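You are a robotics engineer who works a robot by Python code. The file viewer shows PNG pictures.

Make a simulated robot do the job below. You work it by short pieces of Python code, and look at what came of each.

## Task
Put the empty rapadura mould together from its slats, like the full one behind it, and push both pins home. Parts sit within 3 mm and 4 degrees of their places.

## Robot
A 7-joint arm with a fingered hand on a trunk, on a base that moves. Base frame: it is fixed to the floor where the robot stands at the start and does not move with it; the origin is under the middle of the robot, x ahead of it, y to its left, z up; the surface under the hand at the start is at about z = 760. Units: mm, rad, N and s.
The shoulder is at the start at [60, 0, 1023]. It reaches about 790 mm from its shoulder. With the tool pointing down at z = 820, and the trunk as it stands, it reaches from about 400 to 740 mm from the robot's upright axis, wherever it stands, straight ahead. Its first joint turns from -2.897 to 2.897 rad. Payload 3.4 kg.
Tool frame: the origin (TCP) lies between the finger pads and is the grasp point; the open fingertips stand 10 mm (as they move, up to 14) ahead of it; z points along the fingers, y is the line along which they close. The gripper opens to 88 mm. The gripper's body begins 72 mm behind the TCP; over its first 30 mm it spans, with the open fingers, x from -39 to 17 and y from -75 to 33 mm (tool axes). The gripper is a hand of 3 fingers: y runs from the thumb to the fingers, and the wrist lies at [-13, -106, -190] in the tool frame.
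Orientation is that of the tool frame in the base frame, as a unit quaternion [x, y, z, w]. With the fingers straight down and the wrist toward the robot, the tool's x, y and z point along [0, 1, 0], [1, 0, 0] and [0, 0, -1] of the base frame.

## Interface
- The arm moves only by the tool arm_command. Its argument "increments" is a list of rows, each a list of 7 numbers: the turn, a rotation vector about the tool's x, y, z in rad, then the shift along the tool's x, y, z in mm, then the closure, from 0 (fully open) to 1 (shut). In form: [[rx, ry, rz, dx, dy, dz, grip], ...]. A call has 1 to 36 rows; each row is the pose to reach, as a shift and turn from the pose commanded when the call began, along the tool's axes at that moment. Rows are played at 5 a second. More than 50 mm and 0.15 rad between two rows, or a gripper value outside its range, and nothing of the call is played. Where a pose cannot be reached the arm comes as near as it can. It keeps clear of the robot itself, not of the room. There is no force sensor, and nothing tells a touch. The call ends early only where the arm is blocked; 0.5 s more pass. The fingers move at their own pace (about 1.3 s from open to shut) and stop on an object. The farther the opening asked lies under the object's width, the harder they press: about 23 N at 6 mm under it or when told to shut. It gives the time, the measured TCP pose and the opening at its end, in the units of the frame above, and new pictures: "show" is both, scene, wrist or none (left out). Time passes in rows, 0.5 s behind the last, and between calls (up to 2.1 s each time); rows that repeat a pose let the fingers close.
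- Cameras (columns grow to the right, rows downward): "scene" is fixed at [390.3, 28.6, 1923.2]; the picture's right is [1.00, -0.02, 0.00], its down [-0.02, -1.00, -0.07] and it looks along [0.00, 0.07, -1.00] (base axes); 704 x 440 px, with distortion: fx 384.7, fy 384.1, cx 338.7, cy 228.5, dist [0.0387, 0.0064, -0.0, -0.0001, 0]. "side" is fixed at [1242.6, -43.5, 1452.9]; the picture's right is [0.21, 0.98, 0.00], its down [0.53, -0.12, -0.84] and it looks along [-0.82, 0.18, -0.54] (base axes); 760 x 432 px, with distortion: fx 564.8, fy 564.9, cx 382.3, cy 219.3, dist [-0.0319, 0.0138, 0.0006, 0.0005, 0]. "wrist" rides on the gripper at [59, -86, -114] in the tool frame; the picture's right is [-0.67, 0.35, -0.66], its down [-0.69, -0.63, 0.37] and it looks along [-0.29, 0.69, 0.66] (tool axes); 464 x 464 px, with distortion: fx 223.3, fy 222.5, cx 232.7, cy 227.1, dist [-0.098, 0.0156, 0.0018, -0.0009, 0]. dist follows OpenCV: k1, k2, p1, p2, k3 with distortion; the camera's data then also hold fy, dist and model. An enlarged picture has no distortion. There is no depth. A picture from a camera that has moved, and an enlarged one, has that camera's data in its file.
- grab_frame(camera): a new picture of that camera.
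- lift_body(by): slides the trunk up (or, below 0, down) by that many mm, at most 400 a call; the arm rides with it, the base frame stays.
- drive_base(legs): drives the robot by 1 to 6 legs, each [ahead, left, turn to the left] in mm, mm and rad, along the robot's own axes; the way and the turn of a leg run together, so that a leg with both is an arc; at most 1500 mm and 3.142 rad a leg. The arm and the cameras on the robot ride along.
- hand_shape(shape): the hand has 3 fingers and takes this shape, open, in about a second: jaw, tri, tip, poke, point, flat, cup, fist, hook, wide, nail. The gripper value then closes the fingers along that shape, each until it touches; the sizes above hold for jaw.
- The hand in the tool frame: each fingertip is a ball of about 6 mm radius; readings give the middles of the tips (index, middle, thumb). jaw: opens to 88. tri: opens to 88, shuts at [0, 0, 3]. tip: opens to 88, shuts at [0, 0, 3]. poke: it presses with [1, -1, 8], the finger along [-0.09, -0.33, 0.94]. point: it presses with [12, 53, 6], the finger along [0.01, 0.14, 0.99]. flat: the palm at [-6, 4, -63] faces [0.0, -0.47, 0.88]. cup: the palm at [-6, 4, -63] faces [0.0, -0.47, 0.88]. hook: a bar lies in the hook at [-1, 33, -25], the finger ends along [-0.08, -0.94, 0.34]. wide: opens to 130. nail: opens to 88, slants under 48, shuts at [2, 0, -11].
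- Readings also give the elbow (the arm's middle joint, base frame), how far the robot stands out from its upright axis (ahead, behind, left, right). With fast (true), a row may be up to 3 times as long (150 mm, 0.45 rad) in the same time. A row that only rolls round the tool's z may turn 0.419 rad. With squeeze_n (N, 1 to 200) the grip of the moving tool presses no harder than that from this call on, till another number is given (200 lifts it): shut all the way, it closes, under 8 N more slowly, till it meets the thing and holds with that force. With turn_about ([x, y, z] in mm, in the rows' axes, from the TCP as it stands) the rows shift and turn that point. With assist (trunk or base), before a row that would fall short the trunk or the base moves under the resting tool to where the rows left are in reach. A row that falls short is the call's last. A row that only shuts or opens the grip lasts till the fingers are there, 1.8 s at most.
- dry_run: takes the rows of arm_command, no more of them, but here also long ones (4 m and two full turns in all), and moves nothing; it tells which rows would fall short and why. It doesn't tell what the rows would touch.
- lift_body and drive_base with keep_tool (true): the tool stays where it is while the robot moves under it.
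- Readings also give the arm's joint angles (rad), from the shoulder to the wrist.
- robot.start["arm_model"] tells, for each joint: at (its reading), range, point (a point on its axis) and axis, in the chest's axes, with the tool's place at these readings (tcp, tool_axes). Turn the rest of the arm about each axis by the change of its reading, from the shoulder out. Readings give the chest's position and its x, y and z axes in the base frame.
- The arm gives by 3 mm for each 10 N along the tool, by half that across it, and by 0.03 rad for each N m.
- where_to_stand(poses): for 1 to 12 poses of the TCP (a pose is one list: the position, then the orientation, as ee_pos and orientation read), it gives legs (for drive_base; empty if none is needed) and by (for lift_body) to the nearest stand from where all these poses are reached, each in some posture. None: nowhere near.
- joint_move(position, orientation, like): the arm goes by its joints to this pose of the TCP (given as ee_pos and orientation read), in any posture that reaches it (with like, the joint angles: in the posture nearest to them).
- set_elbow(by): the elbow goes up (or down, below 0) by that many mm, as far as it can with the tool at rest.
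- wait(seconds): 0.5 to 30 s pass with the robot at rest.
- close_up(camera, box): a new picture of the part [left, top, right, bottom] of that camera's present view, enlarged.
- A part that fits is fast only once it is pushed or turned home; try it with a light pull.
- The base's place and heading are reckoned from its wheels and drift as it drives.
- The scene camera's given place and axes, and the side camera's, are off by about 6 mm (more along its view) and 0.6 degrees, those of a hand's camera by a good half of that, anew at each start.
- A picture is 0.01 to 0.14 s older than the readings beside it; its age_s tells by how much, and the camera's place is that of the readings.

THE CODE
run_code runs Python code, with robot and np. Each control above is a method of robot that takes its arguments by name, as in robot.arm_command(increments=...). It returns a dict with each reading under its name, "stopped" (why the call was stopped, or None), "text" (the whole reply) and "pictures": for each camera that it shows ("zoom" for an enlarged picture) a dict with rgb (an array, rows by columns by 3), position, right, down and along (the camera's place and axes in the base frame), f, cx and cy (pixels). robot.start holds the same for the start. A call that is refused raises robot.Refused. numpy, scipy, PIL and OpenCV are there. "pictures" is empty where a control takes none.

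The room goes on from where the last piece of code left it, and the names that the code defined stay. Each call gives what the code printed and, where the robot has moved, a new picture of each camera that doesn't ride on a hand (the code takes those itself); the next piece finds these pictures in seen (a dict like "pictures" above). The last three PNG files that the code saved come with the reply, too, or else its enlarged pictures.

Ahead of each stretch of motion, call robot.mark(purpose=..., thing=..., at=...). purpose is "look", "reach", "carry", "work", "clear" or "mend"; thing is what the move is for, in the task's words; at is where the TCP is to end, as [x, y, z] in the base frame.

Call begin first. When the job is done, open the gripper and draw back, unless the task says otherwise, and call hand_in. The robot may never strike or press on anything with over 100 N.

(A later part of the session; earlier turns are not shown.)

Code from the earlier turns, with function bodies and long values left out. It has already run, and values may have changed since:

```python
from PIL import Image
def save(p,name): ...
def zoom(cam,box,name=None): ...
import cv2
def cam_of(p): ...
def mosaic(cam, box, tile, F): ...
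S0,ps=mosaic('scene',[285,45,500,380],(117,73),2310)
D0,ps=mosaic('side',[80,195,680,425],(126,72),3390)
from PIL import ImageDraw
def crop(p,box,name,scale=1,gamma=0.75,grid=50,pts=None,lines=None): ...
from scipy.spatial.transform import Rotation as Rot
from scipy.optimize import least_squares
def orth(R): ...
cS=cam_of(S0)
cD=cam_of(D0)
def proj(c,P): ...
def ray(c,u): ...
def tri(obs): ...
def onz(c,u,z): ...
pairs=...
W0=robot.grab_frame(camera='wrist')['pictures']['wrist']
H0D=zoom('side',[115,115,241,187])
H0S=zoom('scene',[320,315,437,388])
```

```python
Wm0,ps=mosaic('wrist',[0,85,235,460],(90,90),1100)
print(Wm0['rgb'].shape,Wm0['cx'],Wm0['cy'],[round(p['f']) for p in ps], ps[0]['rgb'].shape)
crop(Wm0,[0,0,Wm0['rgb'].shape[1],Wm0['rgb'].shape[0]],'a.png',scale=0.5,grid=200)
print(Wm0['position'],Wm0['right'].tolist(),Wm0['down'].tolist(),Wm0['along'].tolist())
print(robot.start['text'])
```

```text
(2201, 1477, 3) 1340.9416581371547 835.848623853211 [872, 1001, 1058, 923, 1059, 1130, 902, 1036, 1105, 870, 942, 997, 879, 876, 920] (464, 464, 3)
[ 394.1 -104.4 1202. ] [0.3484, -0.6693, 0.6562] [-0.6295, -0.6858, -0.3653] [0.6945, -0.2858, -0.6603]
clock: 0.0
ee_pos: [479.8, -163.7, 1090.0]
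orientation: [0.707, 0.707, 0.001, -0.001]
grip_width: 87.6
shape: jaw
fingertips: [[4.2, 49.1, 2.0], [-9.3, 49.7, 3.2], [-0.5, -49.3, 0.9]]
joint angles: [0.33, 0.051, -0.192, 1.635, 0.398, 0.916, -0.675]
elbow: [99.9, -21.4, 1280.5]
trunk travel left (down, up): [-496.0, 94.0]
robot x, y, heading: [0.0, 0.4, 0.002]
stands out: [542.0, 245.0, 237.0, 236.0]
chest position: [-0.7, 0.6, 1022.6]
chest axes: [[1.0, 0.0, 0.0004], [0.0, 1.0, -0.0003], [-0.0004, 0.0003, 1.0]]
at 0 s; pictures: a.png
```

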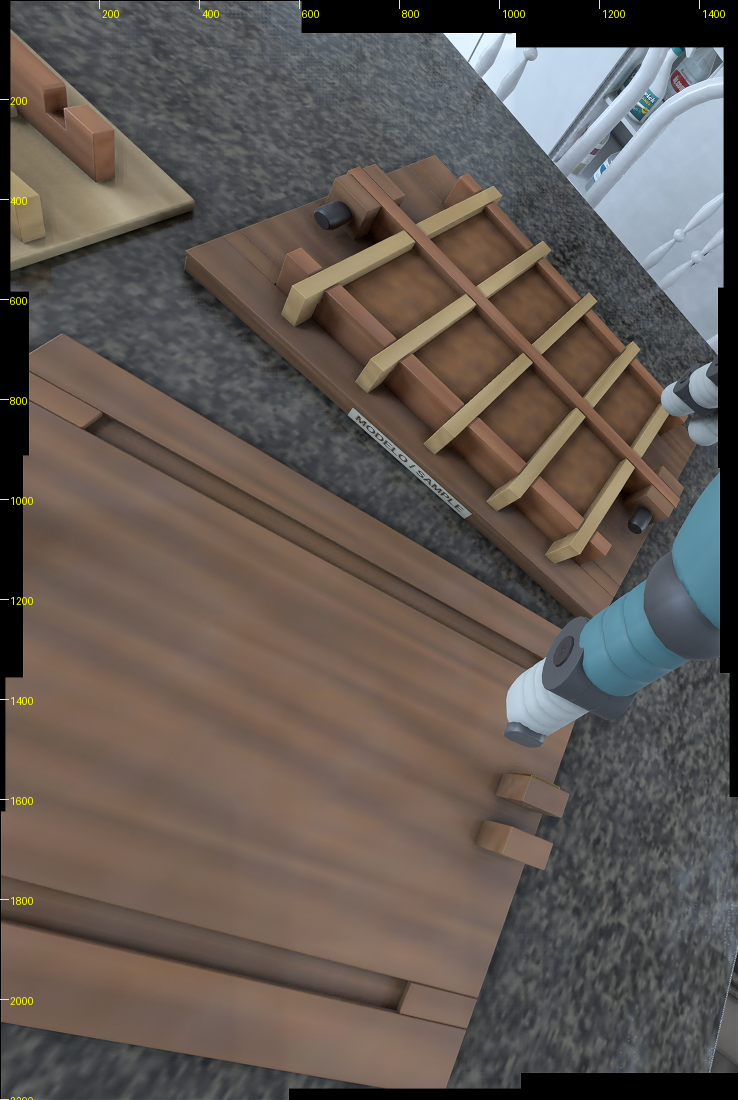

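```python
cW0=cam_of(Wm0); cW0['R']=orth(cW0['R'])
P=dict(zt=753.,bx=423.,by=-153.,ba=0.13,hw=126.,hl=206.,bh=22.,g=92.,gw=13.5,gl=163.,gd=6.,pg=7.,pt=14.,py=181.,pl=16.,ph=42.,
 fx=730.,fy=-132.,fa=-0.03,tx=475.,ty=367.,ta=-0.04,thw=181.,thl=241.,th=10.,
 T=12.,LL=323.,LH=48.,p=66.,nw=14.,Ln=20.,CL=230.,CH=42.,Cb=21.,Ct=16.,BL=398.,BH=42.,Bn=20.,ch=2.,zc=0.,zB=6.,
 L1x=390.,L1y=410.,L1a=-0.04,L2x=619.,L2y=310.,L2a=-0.04,Bx=505.,By=366.,Ba=-0.04,
 C1x=335.,C1y=490.,C1a=-0.04,C2x=442.,C2y=248.,C2a=-0.04,C3x=452.,C3y=488.,C3a=-0.04,C4x=559.,C4y=244.,C4a=-0.04,C5x=568.,C5y=484.,C5a=-0.04)
for c in 'SDW':
    for k in range(6): P[f'{c}{k}']=0.
def Tz(x,y,z,a):
    T=np.eye(4); T[:2,:2]=[[np.cos(a),-np.sin(a)],[np.sin(a),np.cos(a)]]; T[:3,3]=[x,y,z]; return T
def ap(T,p): return np.asarray(p,float)@T[:3,:3].T+T[:3,3]
def camcorr(c,d):
    d=np.asarray(d,float)
    o=dict(c); o['pos']=c['pos']+d[:3]@c['R']; o['R']=Rot.from_rotvec(d[3:]).as_matrix().T@c['R']; return o
def cc(c,key,P): return camcorr(c,[P[f'{key}{k}'] for k in range(6)])
def Tb(P): return Tz(P['bx'],P['by'],P['zt']+P['bh'],P['ba'])
def Tf(P): return Tz(P['fx'],P['fy'],P['zt']+P['bh'],P['fa'])
def Tt(P): return Tz(P['tx'],P['ty'],P['zt']+P['th'],P['ta'])
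def Ts(P,n): return Tz(P[n+'x'],P[n+'y'],P['zt']+P['th'],P[n+'a'])
man=[ # (fn, {view:uv})
(lambda P:ap(Tt(P),[-P['thw'],-P['thl'],0]),dict(S=(110,1040),D=(1736,302))),
(lambda P:ap(Tt(P),[P['thw'],-P['thl'],0]),dict(S=(827,1053),D=(1947,1086),W=(388,400))),
(lambda P:ap(Tt(P),[P['thw'],P['thl'],0]),dict(S=(831,124),D=(3613,852))),
(lambda P:ap(Tt(P),[P['thw'],P['thl'],-P['th']]),dict(D=(3606,882))),
(lambda P:ap(Tt(P),[-P['thw'],P['thl'],0]),dict(S=(133,110))),
(lambda P:ap(Tb(P),[P['hw'],P['hl'],0]),dict(S=(577,1155),D=(1670,746),W=(123,668))),
(lambda P:ap(Tb(P),[P['hw'],P['hl'],-P['bh']]),dict(D=(1670,808))),
(lambda P:ap(Tb(P),[P['hw'],-P['hl'],0]),dict(S=(706,1992),D=(120,1125))),
(lambda P:ap(Tb(P),[-P['hw'],-P['hl'],0]),dict(D=(172.5,534))),
(lambda P:ap(Tb(P),[-P['hw'],P['hl'],0]),dict(S=(77,1228))),
(lambda P:ap(Tb(P),[P['g']+P['gw']/2,P['gl'],0]),dict(S=(537,1252),D=(1496,725),W=(205,825))),
(lambda P:ap(Tb(P),[P['g']-P['gw']/2,P['gl'],0]),dict(S=(512,1256),D=(1488,698),W=(166,848))),
(lambda P:ap(Tb(P),[-P['g']+P['gw']/2,P['gl'],0]),dict(S=(168,1306),D=(1353,367))),
(lambda P:ap(Tb(P),[-P['g']+P['gw']/2,-P['gl'],0]),dict(D=(327,579),W=(820,1963))),
(lambda P:ap(Tb(P),[P['g']+P['gw']/2,-P['gl'],0]),dict(D=(311,1007))),
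(lambda P:ap(Tb(P),[P['pg']+P['pt'],P['py']+P['pl'],P['ph']]),dict(S=(372,1202),D=(1536,431))),
(lambda P:ap(Tb(P),[P['pg']+P['pt'],P['py']-P['pl'],P['ph']]),dict(S=(383,1267),D=(1434,454))),
(lambda P:ap(Tb(P),[-P['pg'],P['py']-P['pl'],P['ph']]),dict(S=(325,1276))),
(lambda P:ap(Tb(P),[P['pg']+P['pt'],-P['py']+P['pl'],P['ph']]),dict(D=(268,705),W=(1062,1551))),
(lambda P:ap(Tb(P),[-P['pg']-P['pt'],-P['py']-P['pl'],P['ph']]),dict(D=(150,639),W=(1090,1738))),
(lambda P:ap(Tf(P),[-P['hw'],P['hl'],0]),dict(S=(752,1121),D=(1784,963),W=(374,502))),
(lambda P:ap(Tf(P),[P['hw'],P['hl'],0]),dict(S=(1255,1131),W=(873,310))),
(lambda P:ap(Tf(P),[P['hw'],-P['hl'],0]),dict(S=(1261,1975))),
(lambda P:ap(Tf(P),[-P['hw'],-P['hl'],0]),dict(S=(747,1966),D=(154,1179))),
(lambda P:ap(Tf(P),[-P['CL']/2,2*P['p']+6,P['zc']+P['CH']]),dict(S=(793,1253),D=(1538,918))),
(lambda P:ap(Tf(P),[-P['CL']/2,-2*P['p']-6,P['zc']+P['CH']]),dict(S=(790,1852),D=(382,1067))),
(lambda P:ap(Tf(P),[P['CL']/2,2*P['p']+6,P['zc']+P['CH']]),dict(S=(1266,1262),W=(992,374))),
(lambda P:ap(Tf(P),[-P['g']-6,P['LL']/2,P['LH']-P['gd']]),dict(S=(823,1212),D=(1623,951))),
(lambda P:ap(Tf(P),[6,P['BL']/2,P['zB']+P['BH']]),dict(S=(1042,1137),W=(720,338))),
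(lambda P:ap(Tf(P),[6,-P['BL']/2,P['zB']+P['BH']]),dict(S=(1043,1982))),
]
def sl(n,Lk,Hk,sx,sy,top=1): return lambda P:ap(Ts(P,n),[sx*6,sy*P[Lk]/2,P[Hk]*top])
man+=[(sl('L2','LL','LH',1,-1),dict(S=(788,985),D=(2033,865),W=(226,260))),(sl('L2','LL','LH',1,1),dict(S=(793,335),D=(3171,716))),
(sl('L2','LL','LH',1,-1,0),dict(D=(2031,988),W=(229,358))),
(sl('L1','LL','LH',1,-1),dict(S=(312,790),D=(2143,318))),(sl('L1','LL','LH',1,1),dict(S=(324,146),D=(3072,220))),
(sl('B','BL','BH',1,-1),dict(S=(546,955),D=(1984,591))),(sl('B','BL','BH',1,1),dict(S=(558,161),D=(3242,445))),
(sl('C4','CL','CH',1,-1),dict(S=(667,1029),D=(1908,742))),(sl('C4','CL','CH',1,1),dict(S=(670,570),D=(2683,645))),
(sl('C5','CL','CH',1,1),dict(S=(675,95),D=(3455,551))),(sl('C5','CL','CH',1,-1),dict(S=(671,541),D=(2731,640))),
(sl('C2','CL','CH',1,-1),dict(S=(426,1026),D=(1833,483))),(sl('C2','CL','CH',1,1),dict(S=(434,565),D=(2541,403))),
(sl('C3','CL','CH',1,1),dict(S=(442,89),D=(3249,325))),(sl('C3','CL','CH',1,-1),dict(S=(434,539),D=(2587,397))),
(sl('C1','CL','CH',1,1),dict(S=(208,84))),(sl('C1','CL','CH',1,-1),dict(S=(198,531))),
]
base_c=dict(S=cS,D=cD,W=cW0)
def prior(P):
    r=[]
    for c,sp,sa in (('S',4,0.007),('D',4,0.007),('W',2.2,0.004)):
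        r+=[P[c+'0']/sp,P[c+'1']/sp,P[c+'2']/(sp*1.5),P[c+'3']/sa,P[c+'4']/sa,P[c+'5']/sa]
    return r
def solve(P,keys,fun,P0=None,loss='linear',**kw):
    x0=np.array([P[k] for k in keys]); sc=np.array([0.003 if (k.endswith('a') or k[-1] in '345' and k[0] in 'SDW') else 1. for k in keys])
    def f(x):
        Q=dict(P); Q.update(zip(keys,x0+x*sc)); return np.concatenate([fun(Q),x*0.01])
    r=least_squares(f,np.zeros(len(keys)),diff_step=None,loss=loss,**kw)
    Q=dict(P); Q.update(zip(keys,x0+r.x*sc)); 
    try: sd=np.sqrt(np.diag(np.linalg.inv(r.jac.T@r.jac)))*sc
    except: sd=sc*np.nan
    return Q,dict(zip(keys,sd)),r
def fman(P):
    cs={k:cc(base_c[k],k,P) for k in 'SDW'}
    r=[]
    for fn,ob in man:
        X=fn(P)
        for k,u in ob.items(): r+=list((proj(cs[k],X)-u)/2)
    return np.array(r+prior(P))
keys=[k for k in P if k not in ('T','nw','Ln','Cb','Ct','Bn','ch','zc')]
P,sd,r=solve(P,keys,fman,loss='soft_l1')
print({k:round(P[k],4 if abs(P[k])<1 else 1) for k in keys}); print(np.round(r.fun[:-len(keys)],1))
```

```text
{'zt': np.float64(757.4), 'bx': np.float64(424.7), 'by': np.float64(-147.3), 'ba': np.float64(0.1232), 'hw': np.float64(124.5), 'hl': np.float64(204.8), 'bh': np.float64(23.6), 'g': np.float64(92.3), 'gw': np.float64(11.9), 'gl': np.float64(160.3), 'gd': np.float64(7.0), 'pg': np.float64(7.4), 'pt': np.float64(12.9), 'py': np.float64(179.9), 'pl': np.float64(16.0), 'ph': np.float64(40.5), 'fx': np.float64(727.1), 'fy': np.float64(-124.8), 'fa': np.float64(-0.0443), 'tx': np.float64(482.9), 'ty': np.float64(367.2), 'ta': np.float64(-0.043), 'thw': np.float64(179.5), 'thl': np.float64(239.6), 'th': np.float64(11.4), 'LL': np.float64(320.5), 'LH': np.float64(46.4), 'p': np.float64(67.0), 'CL': np.float64(225.7), 'CH': np.float64(40.2),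 'BL': np.float64(396.0), 'BH': np.float64(40.3), 'zB': np.float64(-2.3), 'L1x': np.float64(397.5), 'L1y': np.float64(410.2), 'L1a': np.float64(-0.0447), 'L2x': np.float64(625.1), 'L2y': np.float64(310.5), 'L2a': np.float64(-0.0453), 'Bx': np.float64(511.5), 'By': np.float64(365.4), 'Ba': np.float64(-0.0463), 'C1x': np.float64(343.0), 'C1y': np.float64(493.8), 'C1a': np.float64(-0.0435), 'C2x': np.float64(448.2), 'C2y': np.float64(248.2), 'C2a': np.float64(-0.0437), 'C3x': np.float64(458.9), 'C3y': np.float64(488.4), 'C3a': np.float64(-0.046), 'C4x': np.float64(564.4), 'C4y': np.float64(243.3), 'C4a': np.float64(-0.0414), 'C5x': np.float64(575.1), 'C5y': np.float64(483.2), 'C5a': np.float64(-0.0453), 'S0': np.float64(-0.2176), 'S1': np.float64(-2.1), 'S2': np.float64(0.5635), 'S3': np.float64(-0.0027), 'S4': np.float64(0.0056), 'S5': np.float64(0.002), 'D0': np.float64(2.4), 'D1': np.float64(0.5194), 'D2': np.float64(2.9), 'D3': np.float64(0.0008), 'D4': np.float64(0.0039), 'D5': np.float64(0.0037), 'W0': np.float64(1.3), 'W1': np.float64(0.6867), 'W2': np.float64(0.41), 'W3': np.float64(0.0006), 'W4': np.float64(0.0011), 'W5': np.float64(-0.0006)}
[ 0.4 -0.8 -0.1 -0.5 -0.2 -0.7 -0.5  0.2  0.5 -0.2 -0.2  0.1  1.1  0.  -1.1 -0.3  0.  -0.  -0.5 -0.3  0.5  0.6  0.2 -0.5  1.6 -0.1  0.3 -0.3  0.9  0.2 -0.
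  0.4  0.2  0.4  0.2 -0.3  0.4 -0.4  0.4  0.   0.8 -0.5 -0.8  0.  -0.   3.4 -0.5  0.5  0.3 -0.  -1.8 -0.4  0.6  0.4  0.5 -0.2  0.3 -0.1  0.5  0.7 -0.2  0.7
  0.2  0.1  0.1  0.5 -0.4 -0.4 -0.1  0.7 -0.4 -0.6 -1.  -0.2  0.9  0.3 -0.6  0.1 -0.1 -0.6  0.3  0.3 -0.9  0.2 -0.1  0.4  0.2  0.2  0.4  0.3  0.2  0.3 -0.5
 -0.2 -0.2  0.2 -0.   0.   0.3  0.4 -2.  -1.   0.5 -0.1  0.1  0.1 -0.4  0.  -0.1 -0.6 -0.8 -0.  -0.2 -1.   0.5 -1.   0.7  0.2 -0.2 -0.4  0.2  0.  -1.1  0.3
 -0.1 -0.1 -0.5 -0.1  0.6  0.4 -0.   0.5 -0.2  0.2 -0.   0.   0.2 -0.   0.1  0.3  0.  -0.1 -0.2 -0.4 -0.5  0.3 -0.1 -0.   0.3 -0.1  0.4  0.  -0.3 -0.1 -0.1
  0.1  0.3 -0.1  0.1 -1.  -0.4  0.  -0.2  0.3  0.1  0.2 -0.   0.4  0.3 -0.3 -0.1 -1.4 -0.7  0.5 -0.   0.1  0.  -0.1 -0.1 -0.5  0.1 -0.4  0.8  0.3  0.6  0.1
  0.5  0.1  0.6  0.5  0.6  0.3  0.1  0.2  0.3 -0.1]
at 0 s; pictures: none, as the robot has not moved
```

```python
from scipy import ndimage as ndi
def box_edges(lo,hi):
    c=np.array([[x,y,z] for x in (lo[0],hi[0]) for y in (lo[1],hi[1]) for z in (lo[2],hi[2])],float)
    idx=[(0,1),(2,3),(4,5),(6,7),(0,2),(1,3),(4,6),(5,7),(0,4),(1,5),(2,6),(3,7)]
    return c[np.array(idx)]
def slat_geom(kind,P):
    # local: x thickness, y length, z up from the bottom
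    t=P['T']/2; w=P['nw']/2; c=P['ch']
    if kind=='L': L,H=P['LL'],P['LH']; top=[(k*P['p'],P['Ln']) for k in range(-2,3)]; bot=[]
    if kind=='C': L,H=P['CL'],P['CH']; top=[(0,P['Ct'])]; bot=[(-P['g'],P['Cb']),(P['g'],P['Cb'])]
    if kind=='B': L,H=P['BL'],P['BH']; top=[]; bot=[(k*P['p'],P['Bn']) for k in range(-2,3)]
    pr=[(-L/2,0)]
    for y,d in bot: pr+=[(y-w-c,0),(y-w,c),(y-w,d),(y+w,d),(y+w,c),(y+w+c,0)]
    pr+=[(L/2,0),(L/2,H)]
    for y,d in top[::-1]: pr+=[(y+w+c,H),(y+w,H-c),(y+w,H-d),(y-w,H-d),(y-w,H-c),(y-w-c,H)]
    pr+=[(-L/2,H)]
    pr=np.array(pr); n=len(pr)
    A=np.c_[np.full(n,-t),pr]; B=np.c_[np.full(n,t),pr]
    E=np.concatenate([np.stack([A,np.roll(A,-1,0)],1),np.stack([B,np.roll(B,-1,0)],1),np.stack([A,B],1)])
    cuts=sorted([-L/2,L/2]+[y+s*w for y,d in top+bot for s in (-1,1)])
    bx=[]
    for a,b in zip(cuts[:-1],cuts[1:]):
        m=(a+b)/2; z0=0; z1=H
        for y,d in top:
            if abs(m-y)<w: z1=H-d
        for y,d in bot:
            if abs(m-y)<w: z0=d
        bx.append(([-t,a,z0],[t,b,z1]))
    bx.append(([-t,-L/2,max([d for y,d in bot]+[0])],[t,L/2,H-max([d for y,d in top]+[0])]))
    return E,bx
def base_geom(P,grooves=True):
    hw,hl,g,w,gl,gd=P['hw'],P['hl'],P['g'],P['gw']/2,P['gl'],P['gd']
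    E=[box_edges([-hw,-hl,-P['bh']],[hw,hl,0])]
    bx=[([-hw,-hl,-P['bh']],[hw,hl,-gd]),([-g+w,-hl,-P['bh']],[g-w,hl,0]),([-hw,-hl,-P['bh']],[-g-w,hl,0]),([g+w,-hl,-P['bh']],[hw,hl,0]),([-hw,gl,-P['bh']],[hw,hl,0]),([-hw,-hl,-P['bh']],[hw,-gl,0])]
    for s in (-1,1):
        if grooves: E.append(box_edges([s*g-w,-gl,-gd],[s*g+w,gl,0]))
        for q in (-1,1):
            xs=sorted([s*P['pg'],s*(P['pg']+P['pt'])])
            b=([xs[0],q*P['py']-P['pl'],0],[xs[1],q*P['py']+P['pl'],P['ph']]); bx.append(b); E.append(box_edges(*b))
    return np.concatenate(E),bx
def goal(P,Tbase,name):
    if name=='Ln': return Tbase@Tz(-P['g'],0,-P['gd'],0)
    if name=='Lf': return Tbase@Tz(P['g'],0,-P['gd'],0)
    if name=='B': return Tbase@Tz(0,0,P['zB'],0)
    k=int(name[1:]); return Tbase@Tz(0,k*P['p'],P['zc'],np.pi/2)
def fixed_parts(P):
    G={k:slat_geom(k,P) for k in 'LCB'}
    b=([-P['thw'],-P['thl'],-P['th']],[P['thw'],P['thl'],0])
    parts=[('base',Tb(P),base_geom(P)),('full',Tf(P),base_geom(P,False)),('tray',Tt(P),(box_edges(*b),[b]))]
    for n in ['Ln','Lf','B','C-2','C-1','C0','C1','C2']: parts.append(('f'+n,goal(P,Tf(P),n),G[n[0]]))
    return parts,G
TRAY=['L1','L2','B','C1','C2','C3','C4','C5']
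def scene0(P):
    parts,G=fixed_parts(P)
    for n in TRAY: parts.append((n,Ts(P,n),G[n[0]]))
    return parts
def all_edges(parts): return np.concatenate([ap(T,g[0]) for n,T,g in parts])
def edge_names(parts): return np.concatenate([[n]*len(g[0]) for n,T,g in parts])
def visible(X,cpos,parts,eps=0.25):
    vis=np.ones(len(X),bool)
    for n,T,g in parts:
        Ti=np.linalg.inv(T); o=ap(Ti,X); d=ap(Ti,cpos)-o
        d=np.where(np.abs(d)<1e-9,1e-9,d)
        for lo,hi in g[1]:
            t0=(np.array(lo)+eps-o)/d; t1=(np.array(hi)-eps-o)/d
            a=np.minimum(t0,t1).max(1); b=np.maximum(t0,t1).min(1)
            vis&=~((a<b)&(b>0)&(a<1))
    return vis
def samples(parts,c,shape,step=3.,margin=1.2,only=None):
    E=all_edges(parts); nm=edge_names(parts); ln=np.linalg.norm(E[:,1]-E[:,0],axis=1)
    ids=[];ts=[]
    for i,l in enumerate(ln):
        if l<4 or (only is not None and nm[i] not in only): continue
        k=max(2,int((l-2*margin)/step)); tt=(margin+(np.arange(k)+.5)/k*(l-2*margin))/l
        ids+=[i]*k; ts+=list(tt)
    ids=np.array(ids);ts=np.array(ts)
    X=E[ids,0]+(E[ids,1]-E[ids,0])*ts[:,None]
    zc=(X-c['pos'])@c['R'][2]
    u=proj(c,X); ok=(zc>30)&(u[:,0]>8)&(u[:,1]>8)&(u[:,0]<shape[1]-8)&(u[:,1]<shape[0]-8)
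    ids,ts,X,u,zc=ids[ok],ts[ok],X[ok],u[ok],zc[ok]
    ok=visible(X,c['pos'],parts); ids,ts,X,u,zc=ids[ok],ts[ok],X[ok],u[ok],zc[ok]
    d=(E[ids,1]-E[ids,0])/ln[ids,None]; tg=proj(c,X+d*0.5)-u; l=np.linalg.norm(tg,axis=1); tg/=l[:,None]
    ok=l*2*zc/c['f']>0.2
    return dict(ids=ids[ok],ts=ts[ok],u=u[ok],n=np.c_[-tg[:,1],tg[:,0]][ok],tg=tg[ok],mm=(zc/c['f'])[ok],name=nm[ids[ok]])
def prep(p):
    im=np.asarray(p['rgb']).astype(np.float32)
    return dict(im=ndi.gaussian_filter(np.sqrt(im)*16,(0.8,0.8,0)),valid=ndi.binary_erosion(im.sum(2)>3,iterations=6))
def measure(s,I,rng=4,thr=2.5,mask=None):
    off=np.arange(-rng-1,rng+1.01,0.5)
    prof=0
    for a in (-2,-1,0,1,2):
        pts=s['u'][:,None,:]+s['n'][:,None,:]*off[None,:,None]+s['tg'][:,None,:]*a
        prof=prof+np.stack([ndi.map_coordinates(I['im'][...,k],[pts[...,1],pts[...,0]],order=1,mode='nearest') for k in range(3)],-1)/5
    g=np.linalg.norm(prof[:,2:]-prof[:,:-2],axis=2)/np.sqrt(3); o=off[1:-1]
    j=g.argmax(1); ok=(j>0)&(j<len(o)-1); j=np.clip(j,1,len(o)-2); ar=np.arange(len(j))
    a,b,c=g[ar,j-1],g[ar,j],g[ar,j+1]
    dl=o[j]+0.25*(a-c)/np.minimum(a-2*b+c,-1e-6)
    ok&=b>thr
    ui=np.round(s['u']).astype(int); ok&=I['valid'][ui[:,1],ui[:,0]]
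    if mask is not None: ok&=~mask[ui[:,1],ui[:,0]]
    # drop samples with another model edge close by
    from scipy.spatial import cKDTree
    tr=cKDTree(s['u'])
    for i,k in tr.query_pairs(max(5,rng*1.5)):
        if s['ids'][i]!=s['ids'][k] and abs(s['n'][i]@s['n'][k])>0.9 and abs((s['u'][i]-s['u'][k])@s['n'][i])>0.7: ok[i]=ok[k]=False
    m={k:v[ok] for k,v in s.items()}; m['m']=(s['u']+s['n']*dl[:,None])[ok]; m['g']=b[ok]; m['dl']=dl[ok]
    return m
def eres(E,c,m):
    X=E[m['ids'],0]+(E[m['ids'],1]-E[m['ids'],0])*m['ts'][:,None]
    return ((proj(c,X)-m['m'])*m['n']).sum(1)
def polymask(shape,polys):
    M=np.zeros(shape[:2],np.uint8)
    for p in polys: cv2.fillPoly(M,[np.array(p,np.int32)],1)
    return M>0
def overlay(p,c,parts,box,name,scale=1,only=None,m=None,gamma=0.75):
    s=samples(parts,c,p['rgb'].shape,step=1.5,margin=0.1,only=only)
    crop(p,box,name,scale=scale,grid=100,gamma=gamma)
    I=Image.open(name); d=ImageDraw.Draw(I)
    for u in s['u']:
        X,Y=(u[0]-int(box[0]))*scale+(scale-1)/2,(u[1]-int(box[1]))*scale+(scale-1)/2; d.point((round(X),round(Y)),fill=(0,255,255))
    I.save(name)
views=[dict(p=S0,c=cS,key='S',I=prep(S0),mask=polymask(S0['rgb'].shape,[[(40,1750),(230,1780),(230,1630),(350,1630),(400,1750),(720,1730),(765,1800),(765,1870),(560,1970),(500,2060),(40,2060)]])),
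 dict(p=D0,c=cD,key='D',I=prep(D0),mask=None),
 dict(p=Wm0,c=cW0,key='W',I=prep(Wm0),mask=polymask(Wm0['rgb'].shape,[[(1310,740),(1477,700),(1477,1350),(1060,1510),(995,1470),(1000,1370),(1260,1170),(1370,980)]]))]
P.update(zB=0.,p=66.,gw=13.,gl=160.7,Ct=18.,Cb=20.,Ln=20.,Bn=20.)
overlay(D0,cc(cD,'D',P),scene0(P),[1700,200,2800,1200],'a.png')
overlay(S0,cc(cS,'S',P),scene0(P),[700,1100,1350,2050],'b.png')
overlay(Wm0,cc(cW0,'W',P),scene0(P),[300,250,1450,1300],'c.png')
```

```text
at 0 s; pictures: a.png, b.png, c.png
```

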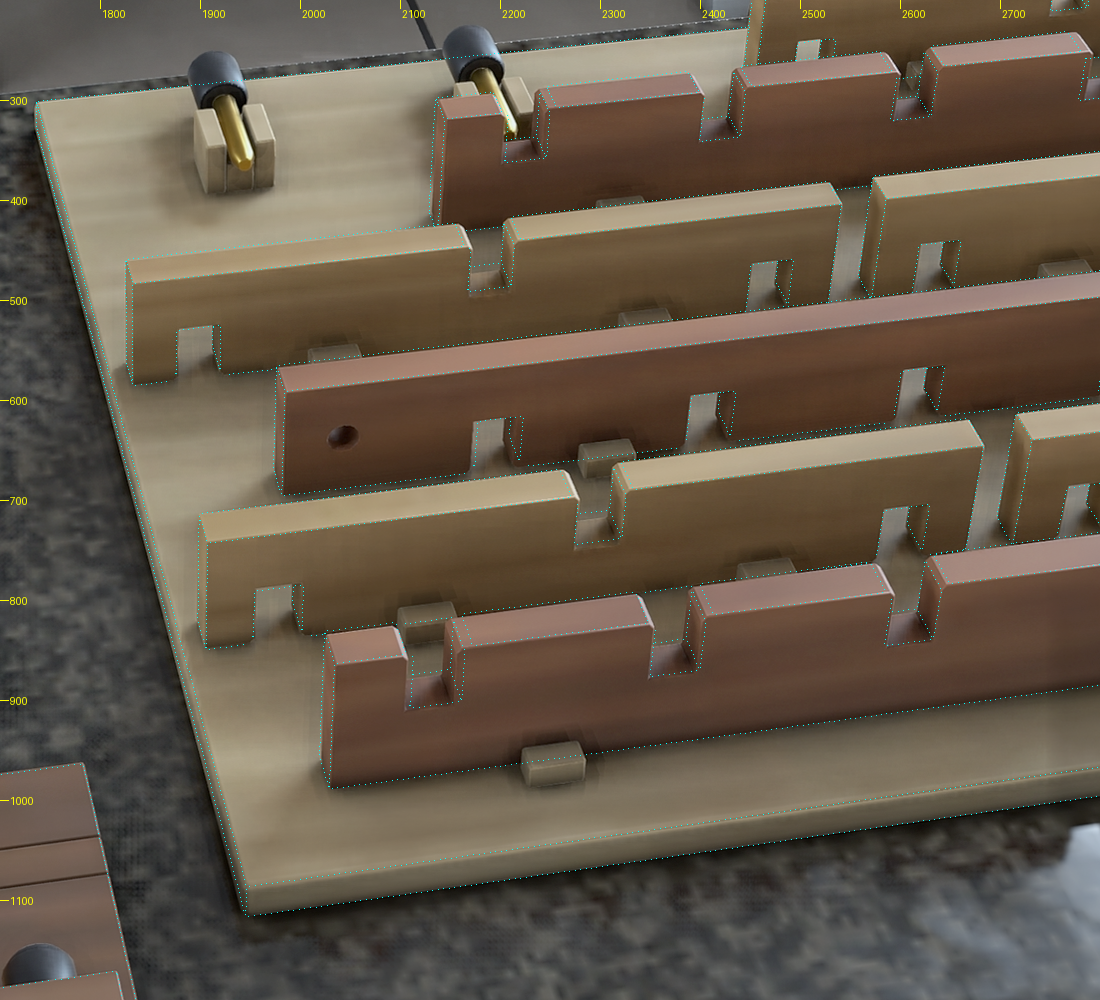

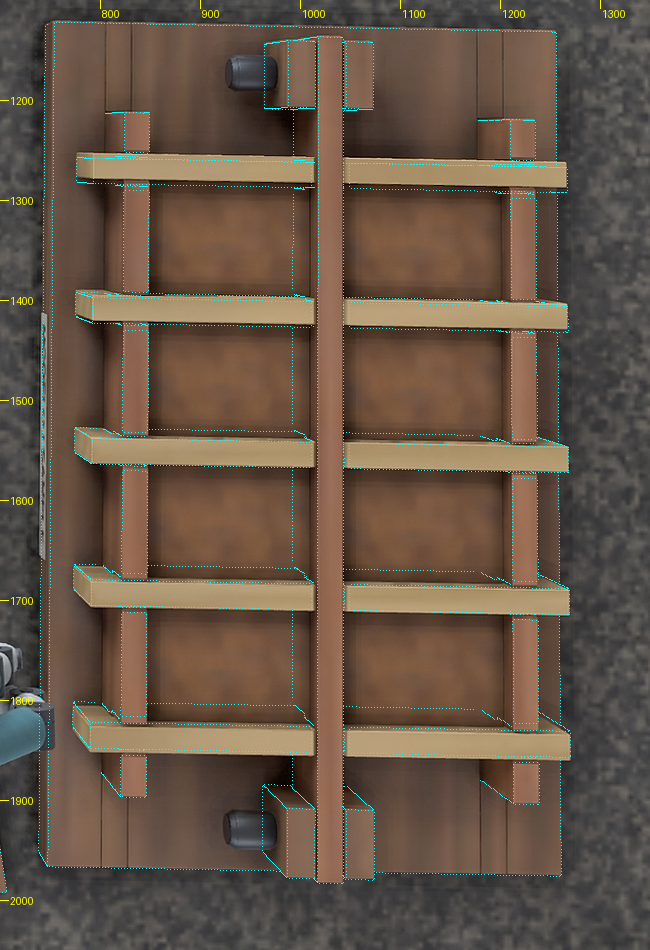

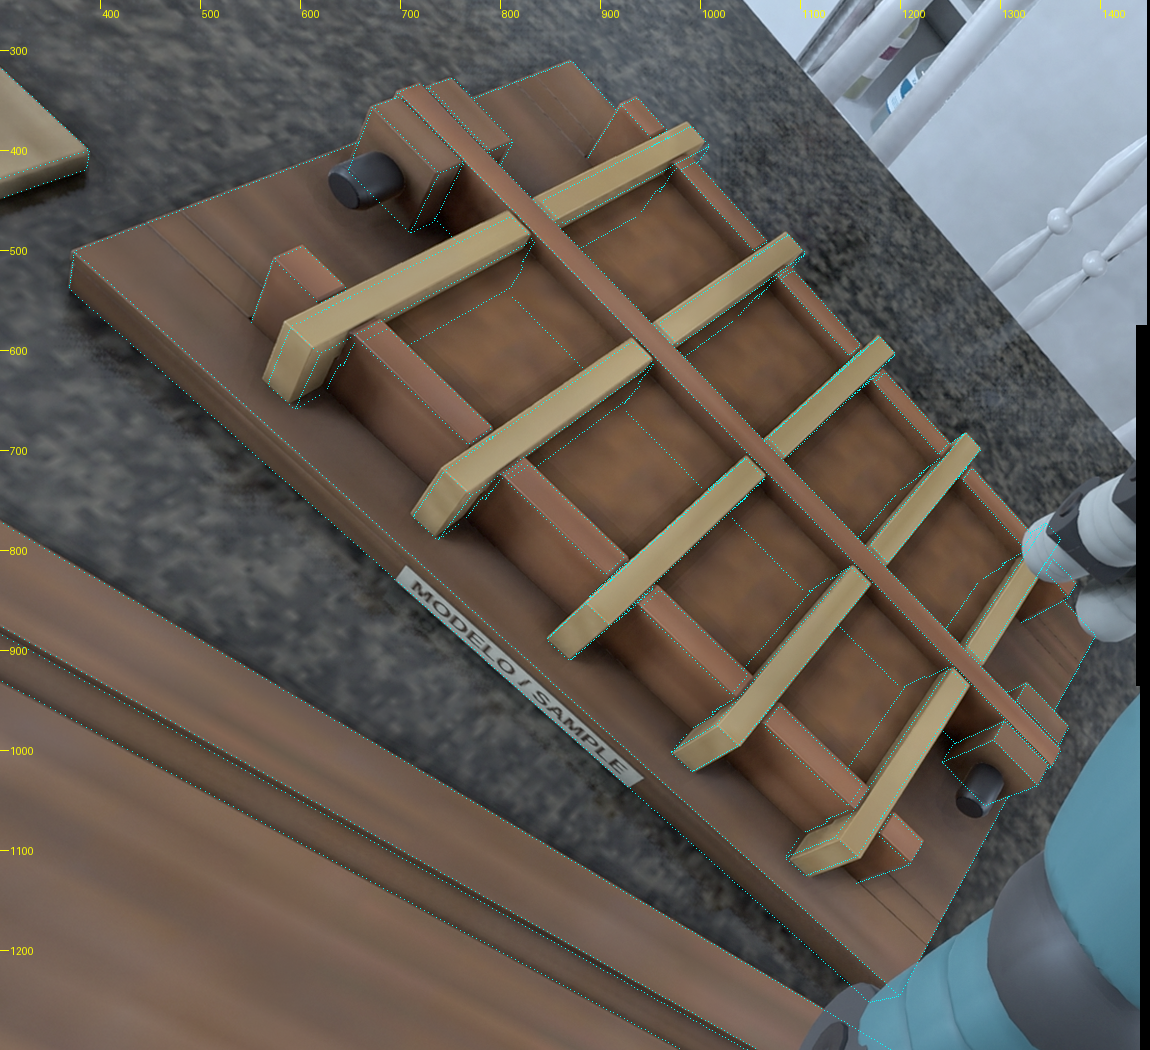

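```python
_fp=fixed_parts
def fixed_parts(P):
    parts,G=_fp(P)
    parts.append(('fill',Tf(P),(np.zeros((0,2,3)),[([-P['g'],-2*P['p'],0],[P['g'],2*P['p'],33])])))
    return parts,G
P.update(p=67.,Ct=20.,nw=13.5,ch=1.5)
keys=[k for k in P if k not in ('ch',)]
for it,rng in enumerate((5,4,3)):
    parts=scene0(P)
    for v in views:
        v['m']=measure(samples(parts,cc(v['c'],v['key'],P),v['p']['rgb'].shape),v['I'],rng=rng,mask=v['mask'])
    def f(P):
        E=all_edges(scene0(P))
        return np.concatenate([eres(E,cc(v['c'],v['key'],P),v['m'])/1.0 for v in views]+[np.array(prior(P))*3])
    P,sd,r=solve(P,keys,f,loss='cauchy',max_nfev=15)
    print([len(v['m']['u']) for v in views],np.median(np.abs(r.fun)))
print({k:float(round(P[k],4 if abs(P[k])<1 else 2)) for k in keys})
print({k:float(round(sd[k],4 if abs(sd[k])<.01 else 2)) for k in keys})
```

```text
[4607, 4794, 2532] 0.27069161678792725
[4755, 4947, 2712] 0.26593222524346827
[4849, 4965, 2845] 0.2622350747949522
{'zt': 757.15, 'bx': 425.09, 'by': -145.16, 'ba': 0.1245, 'hw': 125.35, 'hl': 205.75, 'bh': 22.89, 'g': 92.4, 'gw': 13.3, 'gl': 161.26, 'gd': 6.86, 'pg': 6.83, 'pt': 13.8, 'py': 180.7, 'pl': 15.91, 'ph': 40.27, 'fx': 728.55, 'fy': -121.52, 'fa': -0.0414, 'tx': 482.65, 'ty': 371.02, 'ta': -0.0415, 'thw': 180.76, 'thl': 240.9, 'th': 9.94, 'T': 11.9, 'LL': 320.89, 'LH': 47.11, 'p': 67.26, 'nw': 13.22, 'Ln': 20.24, 'CL': 226.49, 'CH': 41.09, 'Cb': 21.59, 'Ct': 20.39, 'BL': 397.23, 'BH': 41.07, 'Bn': 21.51, 'zc': -0.6584, 'zB': -0.7114, 'L1x': 397.08, 'L1y': 414.71, 'L1a': -0.0414, 'L2x': 626.07, 'L2y': 314.72, 'L2a': -0.0415, 'Bx': 511.73, 'By': 369.74, 'Ba': -0.0417, 'C1x': 342.21, 'C1y': 497.57, 'C1a': -0.0418, 'C2x': 448.63, 'C2y': 251.74, 'C2a': -0.0405, 'C3x': 458.6, 'C3y': 492.67, 'C3a': -0.0415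, 'C4x': 564.96, 'C4y': 246.94, 'C4a': -0.0417, 'C5x': 574.99, 'C5y': 487.8, 'C5a': -0.0413, 'S0': -0.4707, 'S1': -5.96, 'S2': -1.55, 'S3': -0.0038, 'S4': 0.0059, 'S5': -0.0002, 'D0': 8.05, 'D1': 1.85, 'D2': 0.6773, 'D3': 0.002, 'D4': 0.0015, 'D5': 0.0028, 'W0': 0.1719, 'W1': 0.0198, 'W2': 0.1046, 'W3': 0.0035, 'W4': 0.0002, 'W5': -0.0}
{'zt': 1.68, 'bx': 0.81, 'by': 0.8, 'ba': 0.0014, 'hw': 0.35, 'hl': 0.58, 'bh': 0.08, 'g': 0.26, 'gw': 0.05, 'gl': 0.47, 'gd': 0.06, 'pg': 0.04, 'pt': 0.06, 'py': 0.51, 'pl': 0.05, 'ph': 0.12, 'fx': 1.13, 'fy': 0.91, 'fa': 0.0014, 'tx': 0.99, 'ty': 1.62, 'ta': 0.0014, 'thw': 0.51, 'thl': 0.68, 'th': 0.05, 'T': 0.04, 'LL': 0.9, 'LH': 0.14, 'p': 0.19, 'nw': 0.06, 'Ln': 0.1, 'CL': 0.64, 'CH': 0.12, 'Cb': 0.11, 'Ct': 0.21, 'BL': 1.12, 'BH': 0.13, 'Bn': 0.14, 'zc': 0.08, 'zB': 0.07, 'L1x': 1.04, 'L1y': 1.71, 'L1a': 0.0014, 'L2x': 1.05, 'L2y': 1.52, 'L2a': 0.0014, 'Bx': 0.99, 'By': 1.62, 'Ba': 0.0014, 'C1x': 1.15, 'C1y': 1.92, 'C1a': 0.0015, 'C2x': 0.9, 'C2y': 1.33, 'C2a': 0.0015, 'C3x': 1.09, 'C3y': 1.92, 'C3a': 0.0015, 'C4x': 0.94, 'C4y': 1.35, 'C4a': 0.0014, 'C5x': 1.13, 'C5y': 1.93, 'C5a': 0.0014, 'S0': 0.87, 'S1': 1.02, 'S2': 2.04, 'S3': 0.0002, 'S4': 0.0003, 'S5': 0.0014, 'D0': 1.59, 'D1': 1.23, 'D2': 2.19, 'D3': 0.0001, 'D4': 0.0012, 'D5': 0.0007, 'W0': 0.79, 'W1': 0.71, 'W2': 1.0, 'W3': 0.0009, 'W4': 0.0006, 'W5': 0.0009}
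at 0 s; pictures: none, as the robot has not moved
```

```python
def Ttool(x,y,z,psi):
    T=np.eye(4); T[:3,:3]=np.array([[-np.sin(psi),np.cos(psi),0],[np.cos(psi),np.sin(psi),0],[0,0,-1]]).T; T[:3,3]=[x,y,z]; return T
def Tread(r):
    T=np.eye(4); T[:3,:3]=Rot.from_quat(r['orientation']).as_matrix(); T[:3,3]=r['ee_pos']; return T
def row(T0,T,g):
    D=np.linalg.inv(T0)@T
    return [float(v) for v in Rot.from_matrix(D[:3,:3]).as_rotvec()]+[float(v) for v in D[:3,3]]+[float(g)]
def pose7(T): return [float(v) for v in T[:3,3]]+[float(v) for v in Rot.from_matrix(T[:3,:3]).as_quat()]
Tcmd=Ttool(480,-164,1090,0)
zs=P['zt']+P['th']; zb=P['zt']+P['bh']; ta=P['ta']; ba=P['ba']
tests={}
for n in TRAY: tests['pick'+n]=(P[n+'x'],P[n+'y'],zs+18,ta)
for n in ('Ln','Lf','B'): g=goal(P,Tb(P),n); tests['put'+n]=(g[0,3],g[1,3],zb+16,ba)
for k in (-2,0,2):
    g=goal(P,Tb(P),f'C{k}')
    for s in (1,-1): tests[f'putC{k}_{s}']=(g[0,3],g[1,3],zb+16,ba+s*np.pi/2)
for s in (1,-1):
    tests[f'pin1_{s}']=(315,197,zs+20,ta+s*np.pi/2); tests[f'pin2_{s}']=(319,287,zs+20,ta+s*np.pi/2)
    for q in (1,-1):
        X=ap(Tb(P),[-70,q*P['py'],22]); tests[f'hole{q}_{s}']=(*X,ba+s*np.pi/2)
for k,(x,y,z,psi) in tests.items():
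    r=robot.dry_run(increments=[row(Tcmd,Ttool(x,y,z+120,psi),0),row(Tcmd,Ttool(x,y,z,psi),0)])
    print(k,np.round([x,y,z,psi],1),r['text'].replace('\n',' | '))
print(r.keys())
```

```text
pickL1 [397.1 414.7 785.1  -0. ] every row is in reach | fingertips at the last pose, as now bent (base frame): [[445.0, 417.0, 783.0], [446.0, 403.0, 782.0], [346.0, 416.0, 784.0]]
pickL2 [626.1 314.7 785.1  -0. ] every row is in reach | fingertips at the last pose, as now bent (base frame): [[674.0, 317.0, 783.0], [675.0, 303.0, 782.0], [575.0, 316.0, 784.0]]
pickB [511.7 369.7 785.1  -0. ] every row is in reach | fingertips at the last pose, as now bent (base frame): [[560.0, 372.0, 783.0], [560.0, 358.0, 782.0], [461.0, 371.0, 784.0]]
pickC1 [342.2 497.6 785.1  -0. ] every row is in reach | fingertips at the last pose, as now bent (base frame): [[390.0, 500.0, 783.0], [391.0, 486.0, 782.0], [291.0, 499.0, 784.0]]
pickC2 [448.6 251.7 785.1  -0. ] every row is in reach | fingertips at the last pose, as now bent (base frame): [[497.0, 254.0, 783.0], [497.0, 240.0, 782.0], [398.0, 253.0, 784.0]]
pickC3 [458.6 492.7 785.1  -0. ] every row is in reach | fingertips at the last pose, as now bent (base frame): [[507.0, 495.0, 783.0], [507.0, 481.0, 782.0], [408.0, 494.0, 784.0]]
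pickC4 [565.  246.9 785.1  -0. ] every row is in reach | fingertips at the last pose, as now bent (base frame): [[613.0, 250.0, 783.0], [614.0, 236.0, 782.0], [514.0, 249.0, 784.0]]
pickC5 [575.  487.8 785.1  -0. ] would fall short: row 1, 2 (row 1: the arm is stretched; short by 77.0 mm and 0.0 rad; no clear posture reaches the last pose from here; it does with the base 71.0 mm ahead and 71.0 to the left; with assist the robot looks for a place from which the rows are in reach) | fingertips at the last pose, as now bent (base frame): [[623.0, 490.0, 783.0], [624.0, 476.0, 782.0], [524.0, 490.0, 784.0]]
putLn [ 333.4 -156.6  796.     0.1] every row is in reach | fingertips at the last pose, as now bent (base frame): [[380.0, -146.0, 794.0], [383.0, -160.0, 793.0], [283.0, -163.0, 795.0]]
putLf [ 516.8 -133.7  796.     0.1] every row is in reach | fingertips at the last pose, as now bent (base frame): [[564.0, -123.0, 794.0], [567.0, -137.0, 793.0], [466.0, -140.0, 795.0]]
putB [ 425.1 -145.2  796.     0.1] every row is in reach | fingertips at the last pose, as now bent (base frame): [[472.0, -134.0, 794.0], [475.0, -148.0, 793.0], [375.0, -152.0, 795.0]]
putC-2_1 [ 441.8 -278.6  796.     1.7] every row is in reach | fingertips at the last pose, as now bent (base frame): [[430.0, -231.0, 794.0], [444.0, -228.0, 793.0], [447.0, -329.0, 795.0]]
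putC-2_-1 [ 441.8 -278.6  796.    -1.4] every row is in reach | fingertips at the last pose, as now bent (base frame): [[452.0, -327.0, 794.0], [438.0, -330.0, 793.0], [435.0, -229.0, 795.0]]
putC0_1 [ 425.1 -145.2  796.     1.7] every row is in reach | fingertips at the last pose, as now bent (base frame): [[413.0, -98.0, 794.0], [427.0, -95.0, 793.0], [430.0, -195.0, 795.0]]
putC0_-1 [ 425.1 -145.2  796.    -1.4] every row is in reach | fingertips at the last pose, as now bent (base frame): [[435.0, -194.0, 794.0], [421.0, -196.0, 793.0], [418.0, -96.0, 795.0]]
putC2_1 [408.4 -11.7 796.    1.7] every row is in reach | fingertips at the last pose, as now bent (base frame): [[396.0, 36.0, 794.0], [410.0, 39.0, 793.0], [414.0, -62.0, 795.0]]
putC2_-1 [408.4 -11.7 796.   -1.4] every row is in reach | fingertips at the last pose, as now bent (base frame): [[418.0, -60.0, 794.0], [405.0, -63.0, 793.0], [401.0, 38.0, 795.0]]
pin1_1 [315.  197.  787.1   1.5] every row is in reach | fingertips at the last pose, as now bent (base frame): [[311.0, 246.0, 785.0], [325.0, 246.0, 784.0], [312.0, 147.0, 786.0]]
pin2_1 [319.  287.  787.1   1.5] every row is in reach | fingertips at the last pose, as now bent (base frame): [[315.0, 336.0, 785.0], [329.0, 336.0, 784.0], [316.0, 237.0, 786.0]]
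hole1_1 [333.2  25.5 802.    1.7] every row is in reach | fingertips at the last pose, as now bent (base frame): [[321.0, 73.0, 800.0], [335.0, 76.0, 799.0], [338.0, -24.0, 801.0]]
hole-1_1 [ 378.1 -333.2  802.     1.7] every row is in reach | fingertips at the last pose, as now bent (base frame): [[366.0, -286.0, 800.0], [380.0, -283.0, 799.0], [383.0, -383.0, 801.0]]
pin1_-1 [315.  197.  787.1  -1.6] every row is in reach | fingertips at the last pose, as now bent (base frame): [[317.0, 148.0, 785.0], [303.0, 147.0, 784.0], [316.0, 247.0, 786.0]]
pin2_-1 [319.  287.  787.1  -1.6] every row is in reach | fingertips at the last pose, as now bent (base frame): [[321.0, 238.0, 785.0], [307.0, 237.0, 784.0], [320.0, 337.0, 786.0]]
hole1_-1 [333.2  25.5 802.   -1.4] every row is in reach | fingertips at the last pose, as now bent (base frame): [[343.0, -23.0, 800.0], [330.0, -26.0, 799.0], [326.0, 75.0, 801.0]]
hole-1_-1 [ 378.1 -333.2  802.    -1.4] every row is in reach | fingertips at the last pose, as now bent (base frame): [[388.0, -382.0, 800.0], [374.0, -384.0, 799.0], [371.0, -284.0, 801.0]]
dict_keys(['stopped', 'text', 'every row is in reach', 'fingertips at the last pose, as now bent (base frame)', 'pictures'])
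at 0 s; pictures: scene, side
```

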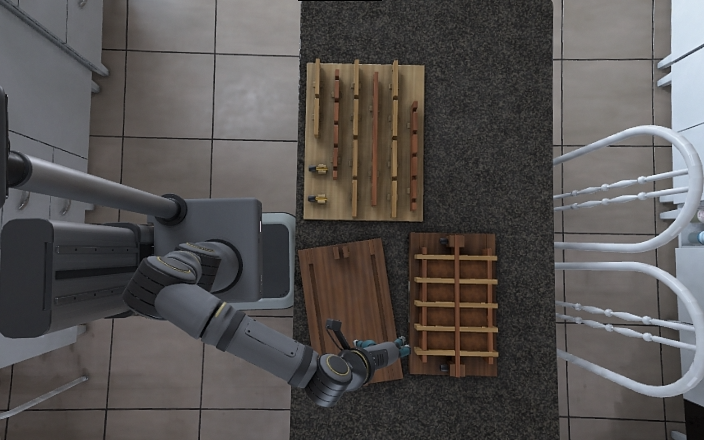

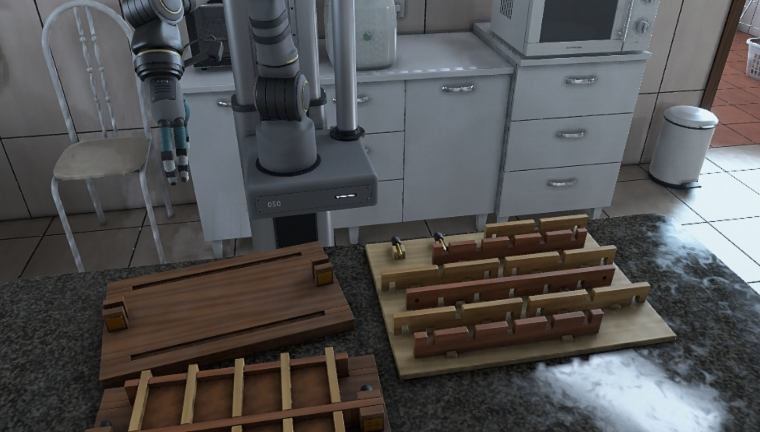

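```python
w=robot.where_to_stand(poses=[pose7(Ttool(*tests[k])) for k in ('pickC5','pickC3','pickL2','pickC2','putLn','putLf','putC-2_-1','putC2_-1','hole-1_-1','hole1_-1','pin1_-1','pin2_-1')])
print(w['text'])
robot.mark(purpose='reach',thing='long slat',at=[626,315,789])
r=robot.drive_base(legs=[[0,140,0]])
print(r['text'])
last=r; Tcmd=Tread(r)
for k,(x,y,z,psi) in tests.items():
    if k.endswith('_1'): continue
    q=robot.dry_run(increments=[row(Tcmd,Ttool(x,y,z+90,psi),0),row(Tcmd,Ttool(x,y,z,psi),0)])
    print(k,q['text'].split('\n')[0])
```

```text
legs: [[75.0, 150.0, 0.0]]
by: -200.0
clock: 1.6
ee_pos: [478.9, -23.9, 1090.6]
orientation: [0.706, 0.708, 0.001, -0.001]
grip_width: 87.7
shape: jaw
fingertips: [[4.2, 49.1, 2.0], [-9.3, 49.7, 3.2], [-0.5, -49.3, 0.9]]
joint angles: [0.33, 0.051, -0.192, 1.635, 0.398, 0.916, -0.675]
elbow: [103.9, 116.5, 1278.3]
trunk travel left (down, up): [-496.0, 94.0]
robot x, y, heading: [0.1, 142.9, -0.001]
stands out: [542.0, 245.0, 263.0, 263.0]
chest position: [-0.2, 139.6, 1022.2]
chest axes: [[1.0, 0.0014, 0.0004], [-0.0014, 1.0, -0.0005], [-0.0004, 0.0005, 1.0]]
pickL1 every row is in reach
pickL2 every row is in reach
pickB every row is in reach
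pickC1 every row is in reach
pickC2 every row is in reach
pickC3 every row is in reach
pickC4 every row is in reach
pickC5 every row is in reach
putLn every row is in reach
putLf every row is in reach
putB every row is in reach
putC-2_-1 every row is in reach
putC0_-1 every row is in reach
putC2_-1 every row is in reach
pin1_-1 every row is in reach
pin2_-1 every row is in reach
hole1_-1 every row is in reach
hole-1_-1 every row is in reach
at 2 s; pictures: scene, side
```

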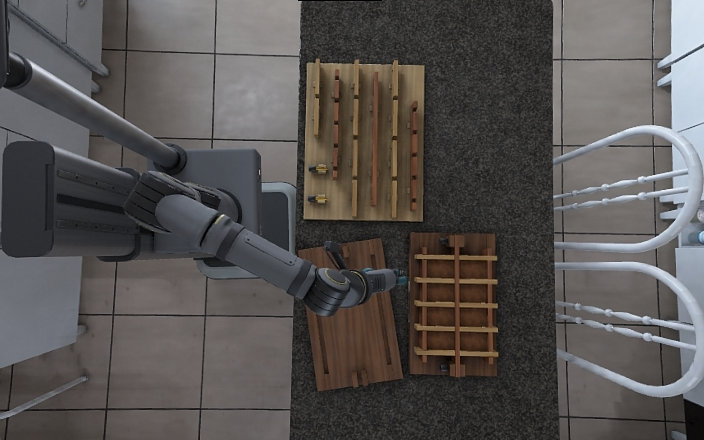

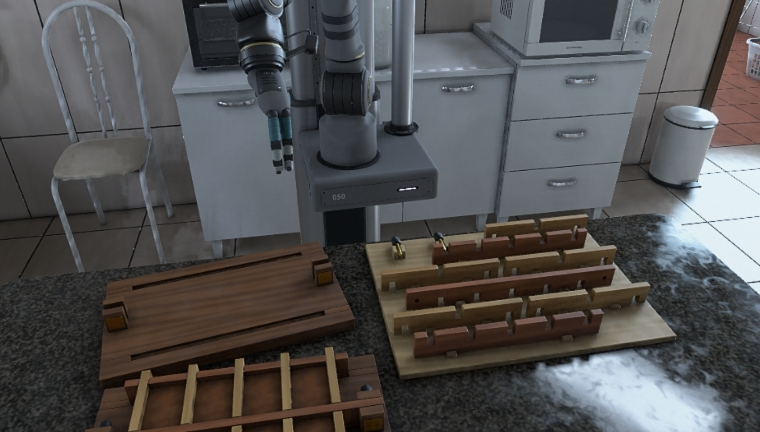

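```python
def wmosaic(box=(0,0,464,464),F=1000,tile=100):
    p,ps=mosaic('wrist',list(box),(tile,tile),F); return p
def mkview(p,key,mask=None,**kw):
    c=cam_of(p); c['R']=orth(c['R']); return dict(p=p,c=c,key=key,I=prep(p),mask=mask,**kw)
Wm1=wmosaic((0,0,370,464)); r1=last
S1,_=mosaic('scene',[285,230,500,380],(117,73),2310)
def interp(Ta,Tb_,s):
    T=np.eye(4); T[:3,3]=Ta[:3,3]+(Tb_[:3,3]-Ta[:3,3])*s
    rv=Rot.from_matrix(Tb_[:3,:3]@Ta[:3,:3].T).as_rotvec(); T[:3,:3]=Rot.from_rotvec(rv*s).as_matrix()@Ta[:3,:3]; return T
def plan(way,v=42.,w=0.13,rad=30.,acc=16.):
    # way: list of 4x4 from Tcmd on; rounded corners, eased speed
    W=[Tcmd]+list(way); D=[]
    L=lambda a,b:max(np.linalg.norm(a[:3,3]-b[:3,3]),np.linalg.norm(Rot.from_matrix(b[:3,:3]@a[:3,:3].T).as_rotvec())*v/w,1e-6)
    ls=[L(a,b) for a,b in zip(W[:-1],W[1:])]
    for i in range(len(ls)):
        r0=min(rad,ls[i]/2,ls[i-1]/2) if i>0 else 0; r1=min(rad,ls[i]/2,ls[i+1]/2) if i<len(ls)-1 else 0
        for s in np.linspace(r0/ls[i],1-r1/ls[i],30): D.append(interp(W[i],W[i+1],s))
        if r1>0:
            A=interp(W[i],W[i+1],1-r1/ls[i]); B=interp(W[i+1],W[i+2],r1/ls[i+1])
            for s in np.linspace(0,1,15)[1:-1]: D.append(interp(interp(A,W[i+1],s),interp(W[i+1],B,s),s))
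    cs=np.r_[0,np.cumsum([L(a,b) for a,b in zip(D[:-1],D[1:])])]; tot=cs[-1]
    n=1
    while True:
        k=np.arange(n); st=np.minimum(v,acc*np.minimum(k+1,n-k))
        if st.sum()>=tot: break
        n+=1
    ss=np.cumsum(st)/st.sum()*tot; out=[]
    for s in ss:
        j=min(np.searchsorted(cs,s),len(cs)-1); j=max(j,1)
        out.append(interp(D[j-1],D[j],np.clip((s-cs[j-1])/max(cs[j]-cs[j-1],1e-9),0,1)))
    out[-1]=W[-1]
    return out
grip=0.
def play(Ts_,g=None,show='none',quiet=False,**kw):
    global Tcmd,last,grip
    n=len(Ts_)
    gs=[grip]*n if g is None else (list(g) if hasattr(g,'__len__') else [g]*n)
    r=robot.arm_command(increments=[row(Tcmd,T,x) for T,x in zip(Ts_,gs)],show=show,**kw)
    last=r; grip=gs[-1]
    if r['stopped']: print('STOPPED',r['text'])
    Tcmd=Ts_[-1]
    if not quiet: status()
    return r
def status():
    Tm=Tread(last); e=Rot.from_matrix(Tm[:3,:3]@Tcmd[:3,:3].T).as_rotvec()
    print('t',last['clock'],'pos',last['ee_pos'],'err',Tm[:3,3]-Tcmd[:3,3],'rot mrad',np.round(e*1000,1),'w',last['grip_width'],'tips',last['fingertips'],'q',last['joint angles'])
pre=Ttool(P['L2x'],P['L2y'],zs+P['LH']+40,ta)
path=plan([pre@Tz(0,0,-70,0),pre],rad=50)
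r=play(path,g=np.linspace(0.1,0.56,len(path)))
print(r['text'])
Wm2=wmosaic(); r2=last
crop(Wm2,[0,0,Wm2['rgb'].shape[1],Wm2['rgb'].shape[0]],'a.png',scale=0.42,grid=200)
```

```text
t 5.3 pos [628.1, 313.7, 852.9] err [ 2.03 -1.02 -1.31] rot mrad [-1.4 -1.4 -3.8] w 38.8 tips [[5.1, 24.9, 3.5], [-9.2, 26.5, 2.9], [-0.2, -26.0, 2.7]] q [-0.454, 0.799, -0.166, 1.346, -0.321, 0.424, 0.677]
clock: 5.3
ee_pos: [628.1, 313.7, 852.9]
orientation: [0.723, 0.691, 0.0, 0.001]
grip_width: 38.8
shape: jaw
fingertips: [[5.1, 24.9, 3.5], [-9.2, 26.5, 2.9], [-0.2, -26.0, 2.7]]
joint angles: [-0.454, 0.799, -0.166, 1.346, -0.321, 0.424, 0.677]
elbow: [251.5, 225.0, 1182.5]
joints allow a turn about the tool's z of: [1.047, -1.396]
trunk travel left (down, up): [-496.0, 94.0]
robot x, y, heading: [0.1, 142.8, -0.001]
stands out: [683.0, 245.0, 263.0, 263.0]
chest position: [0.3, 139.9, 1022.2]
chest axes: [[1.0, 0.0014, 0.0], [-0.0014, 1.0, -0.0009], [0.0, 0.0009, 1.0]]
at 5 s; pictures: scene, side, a.png
```

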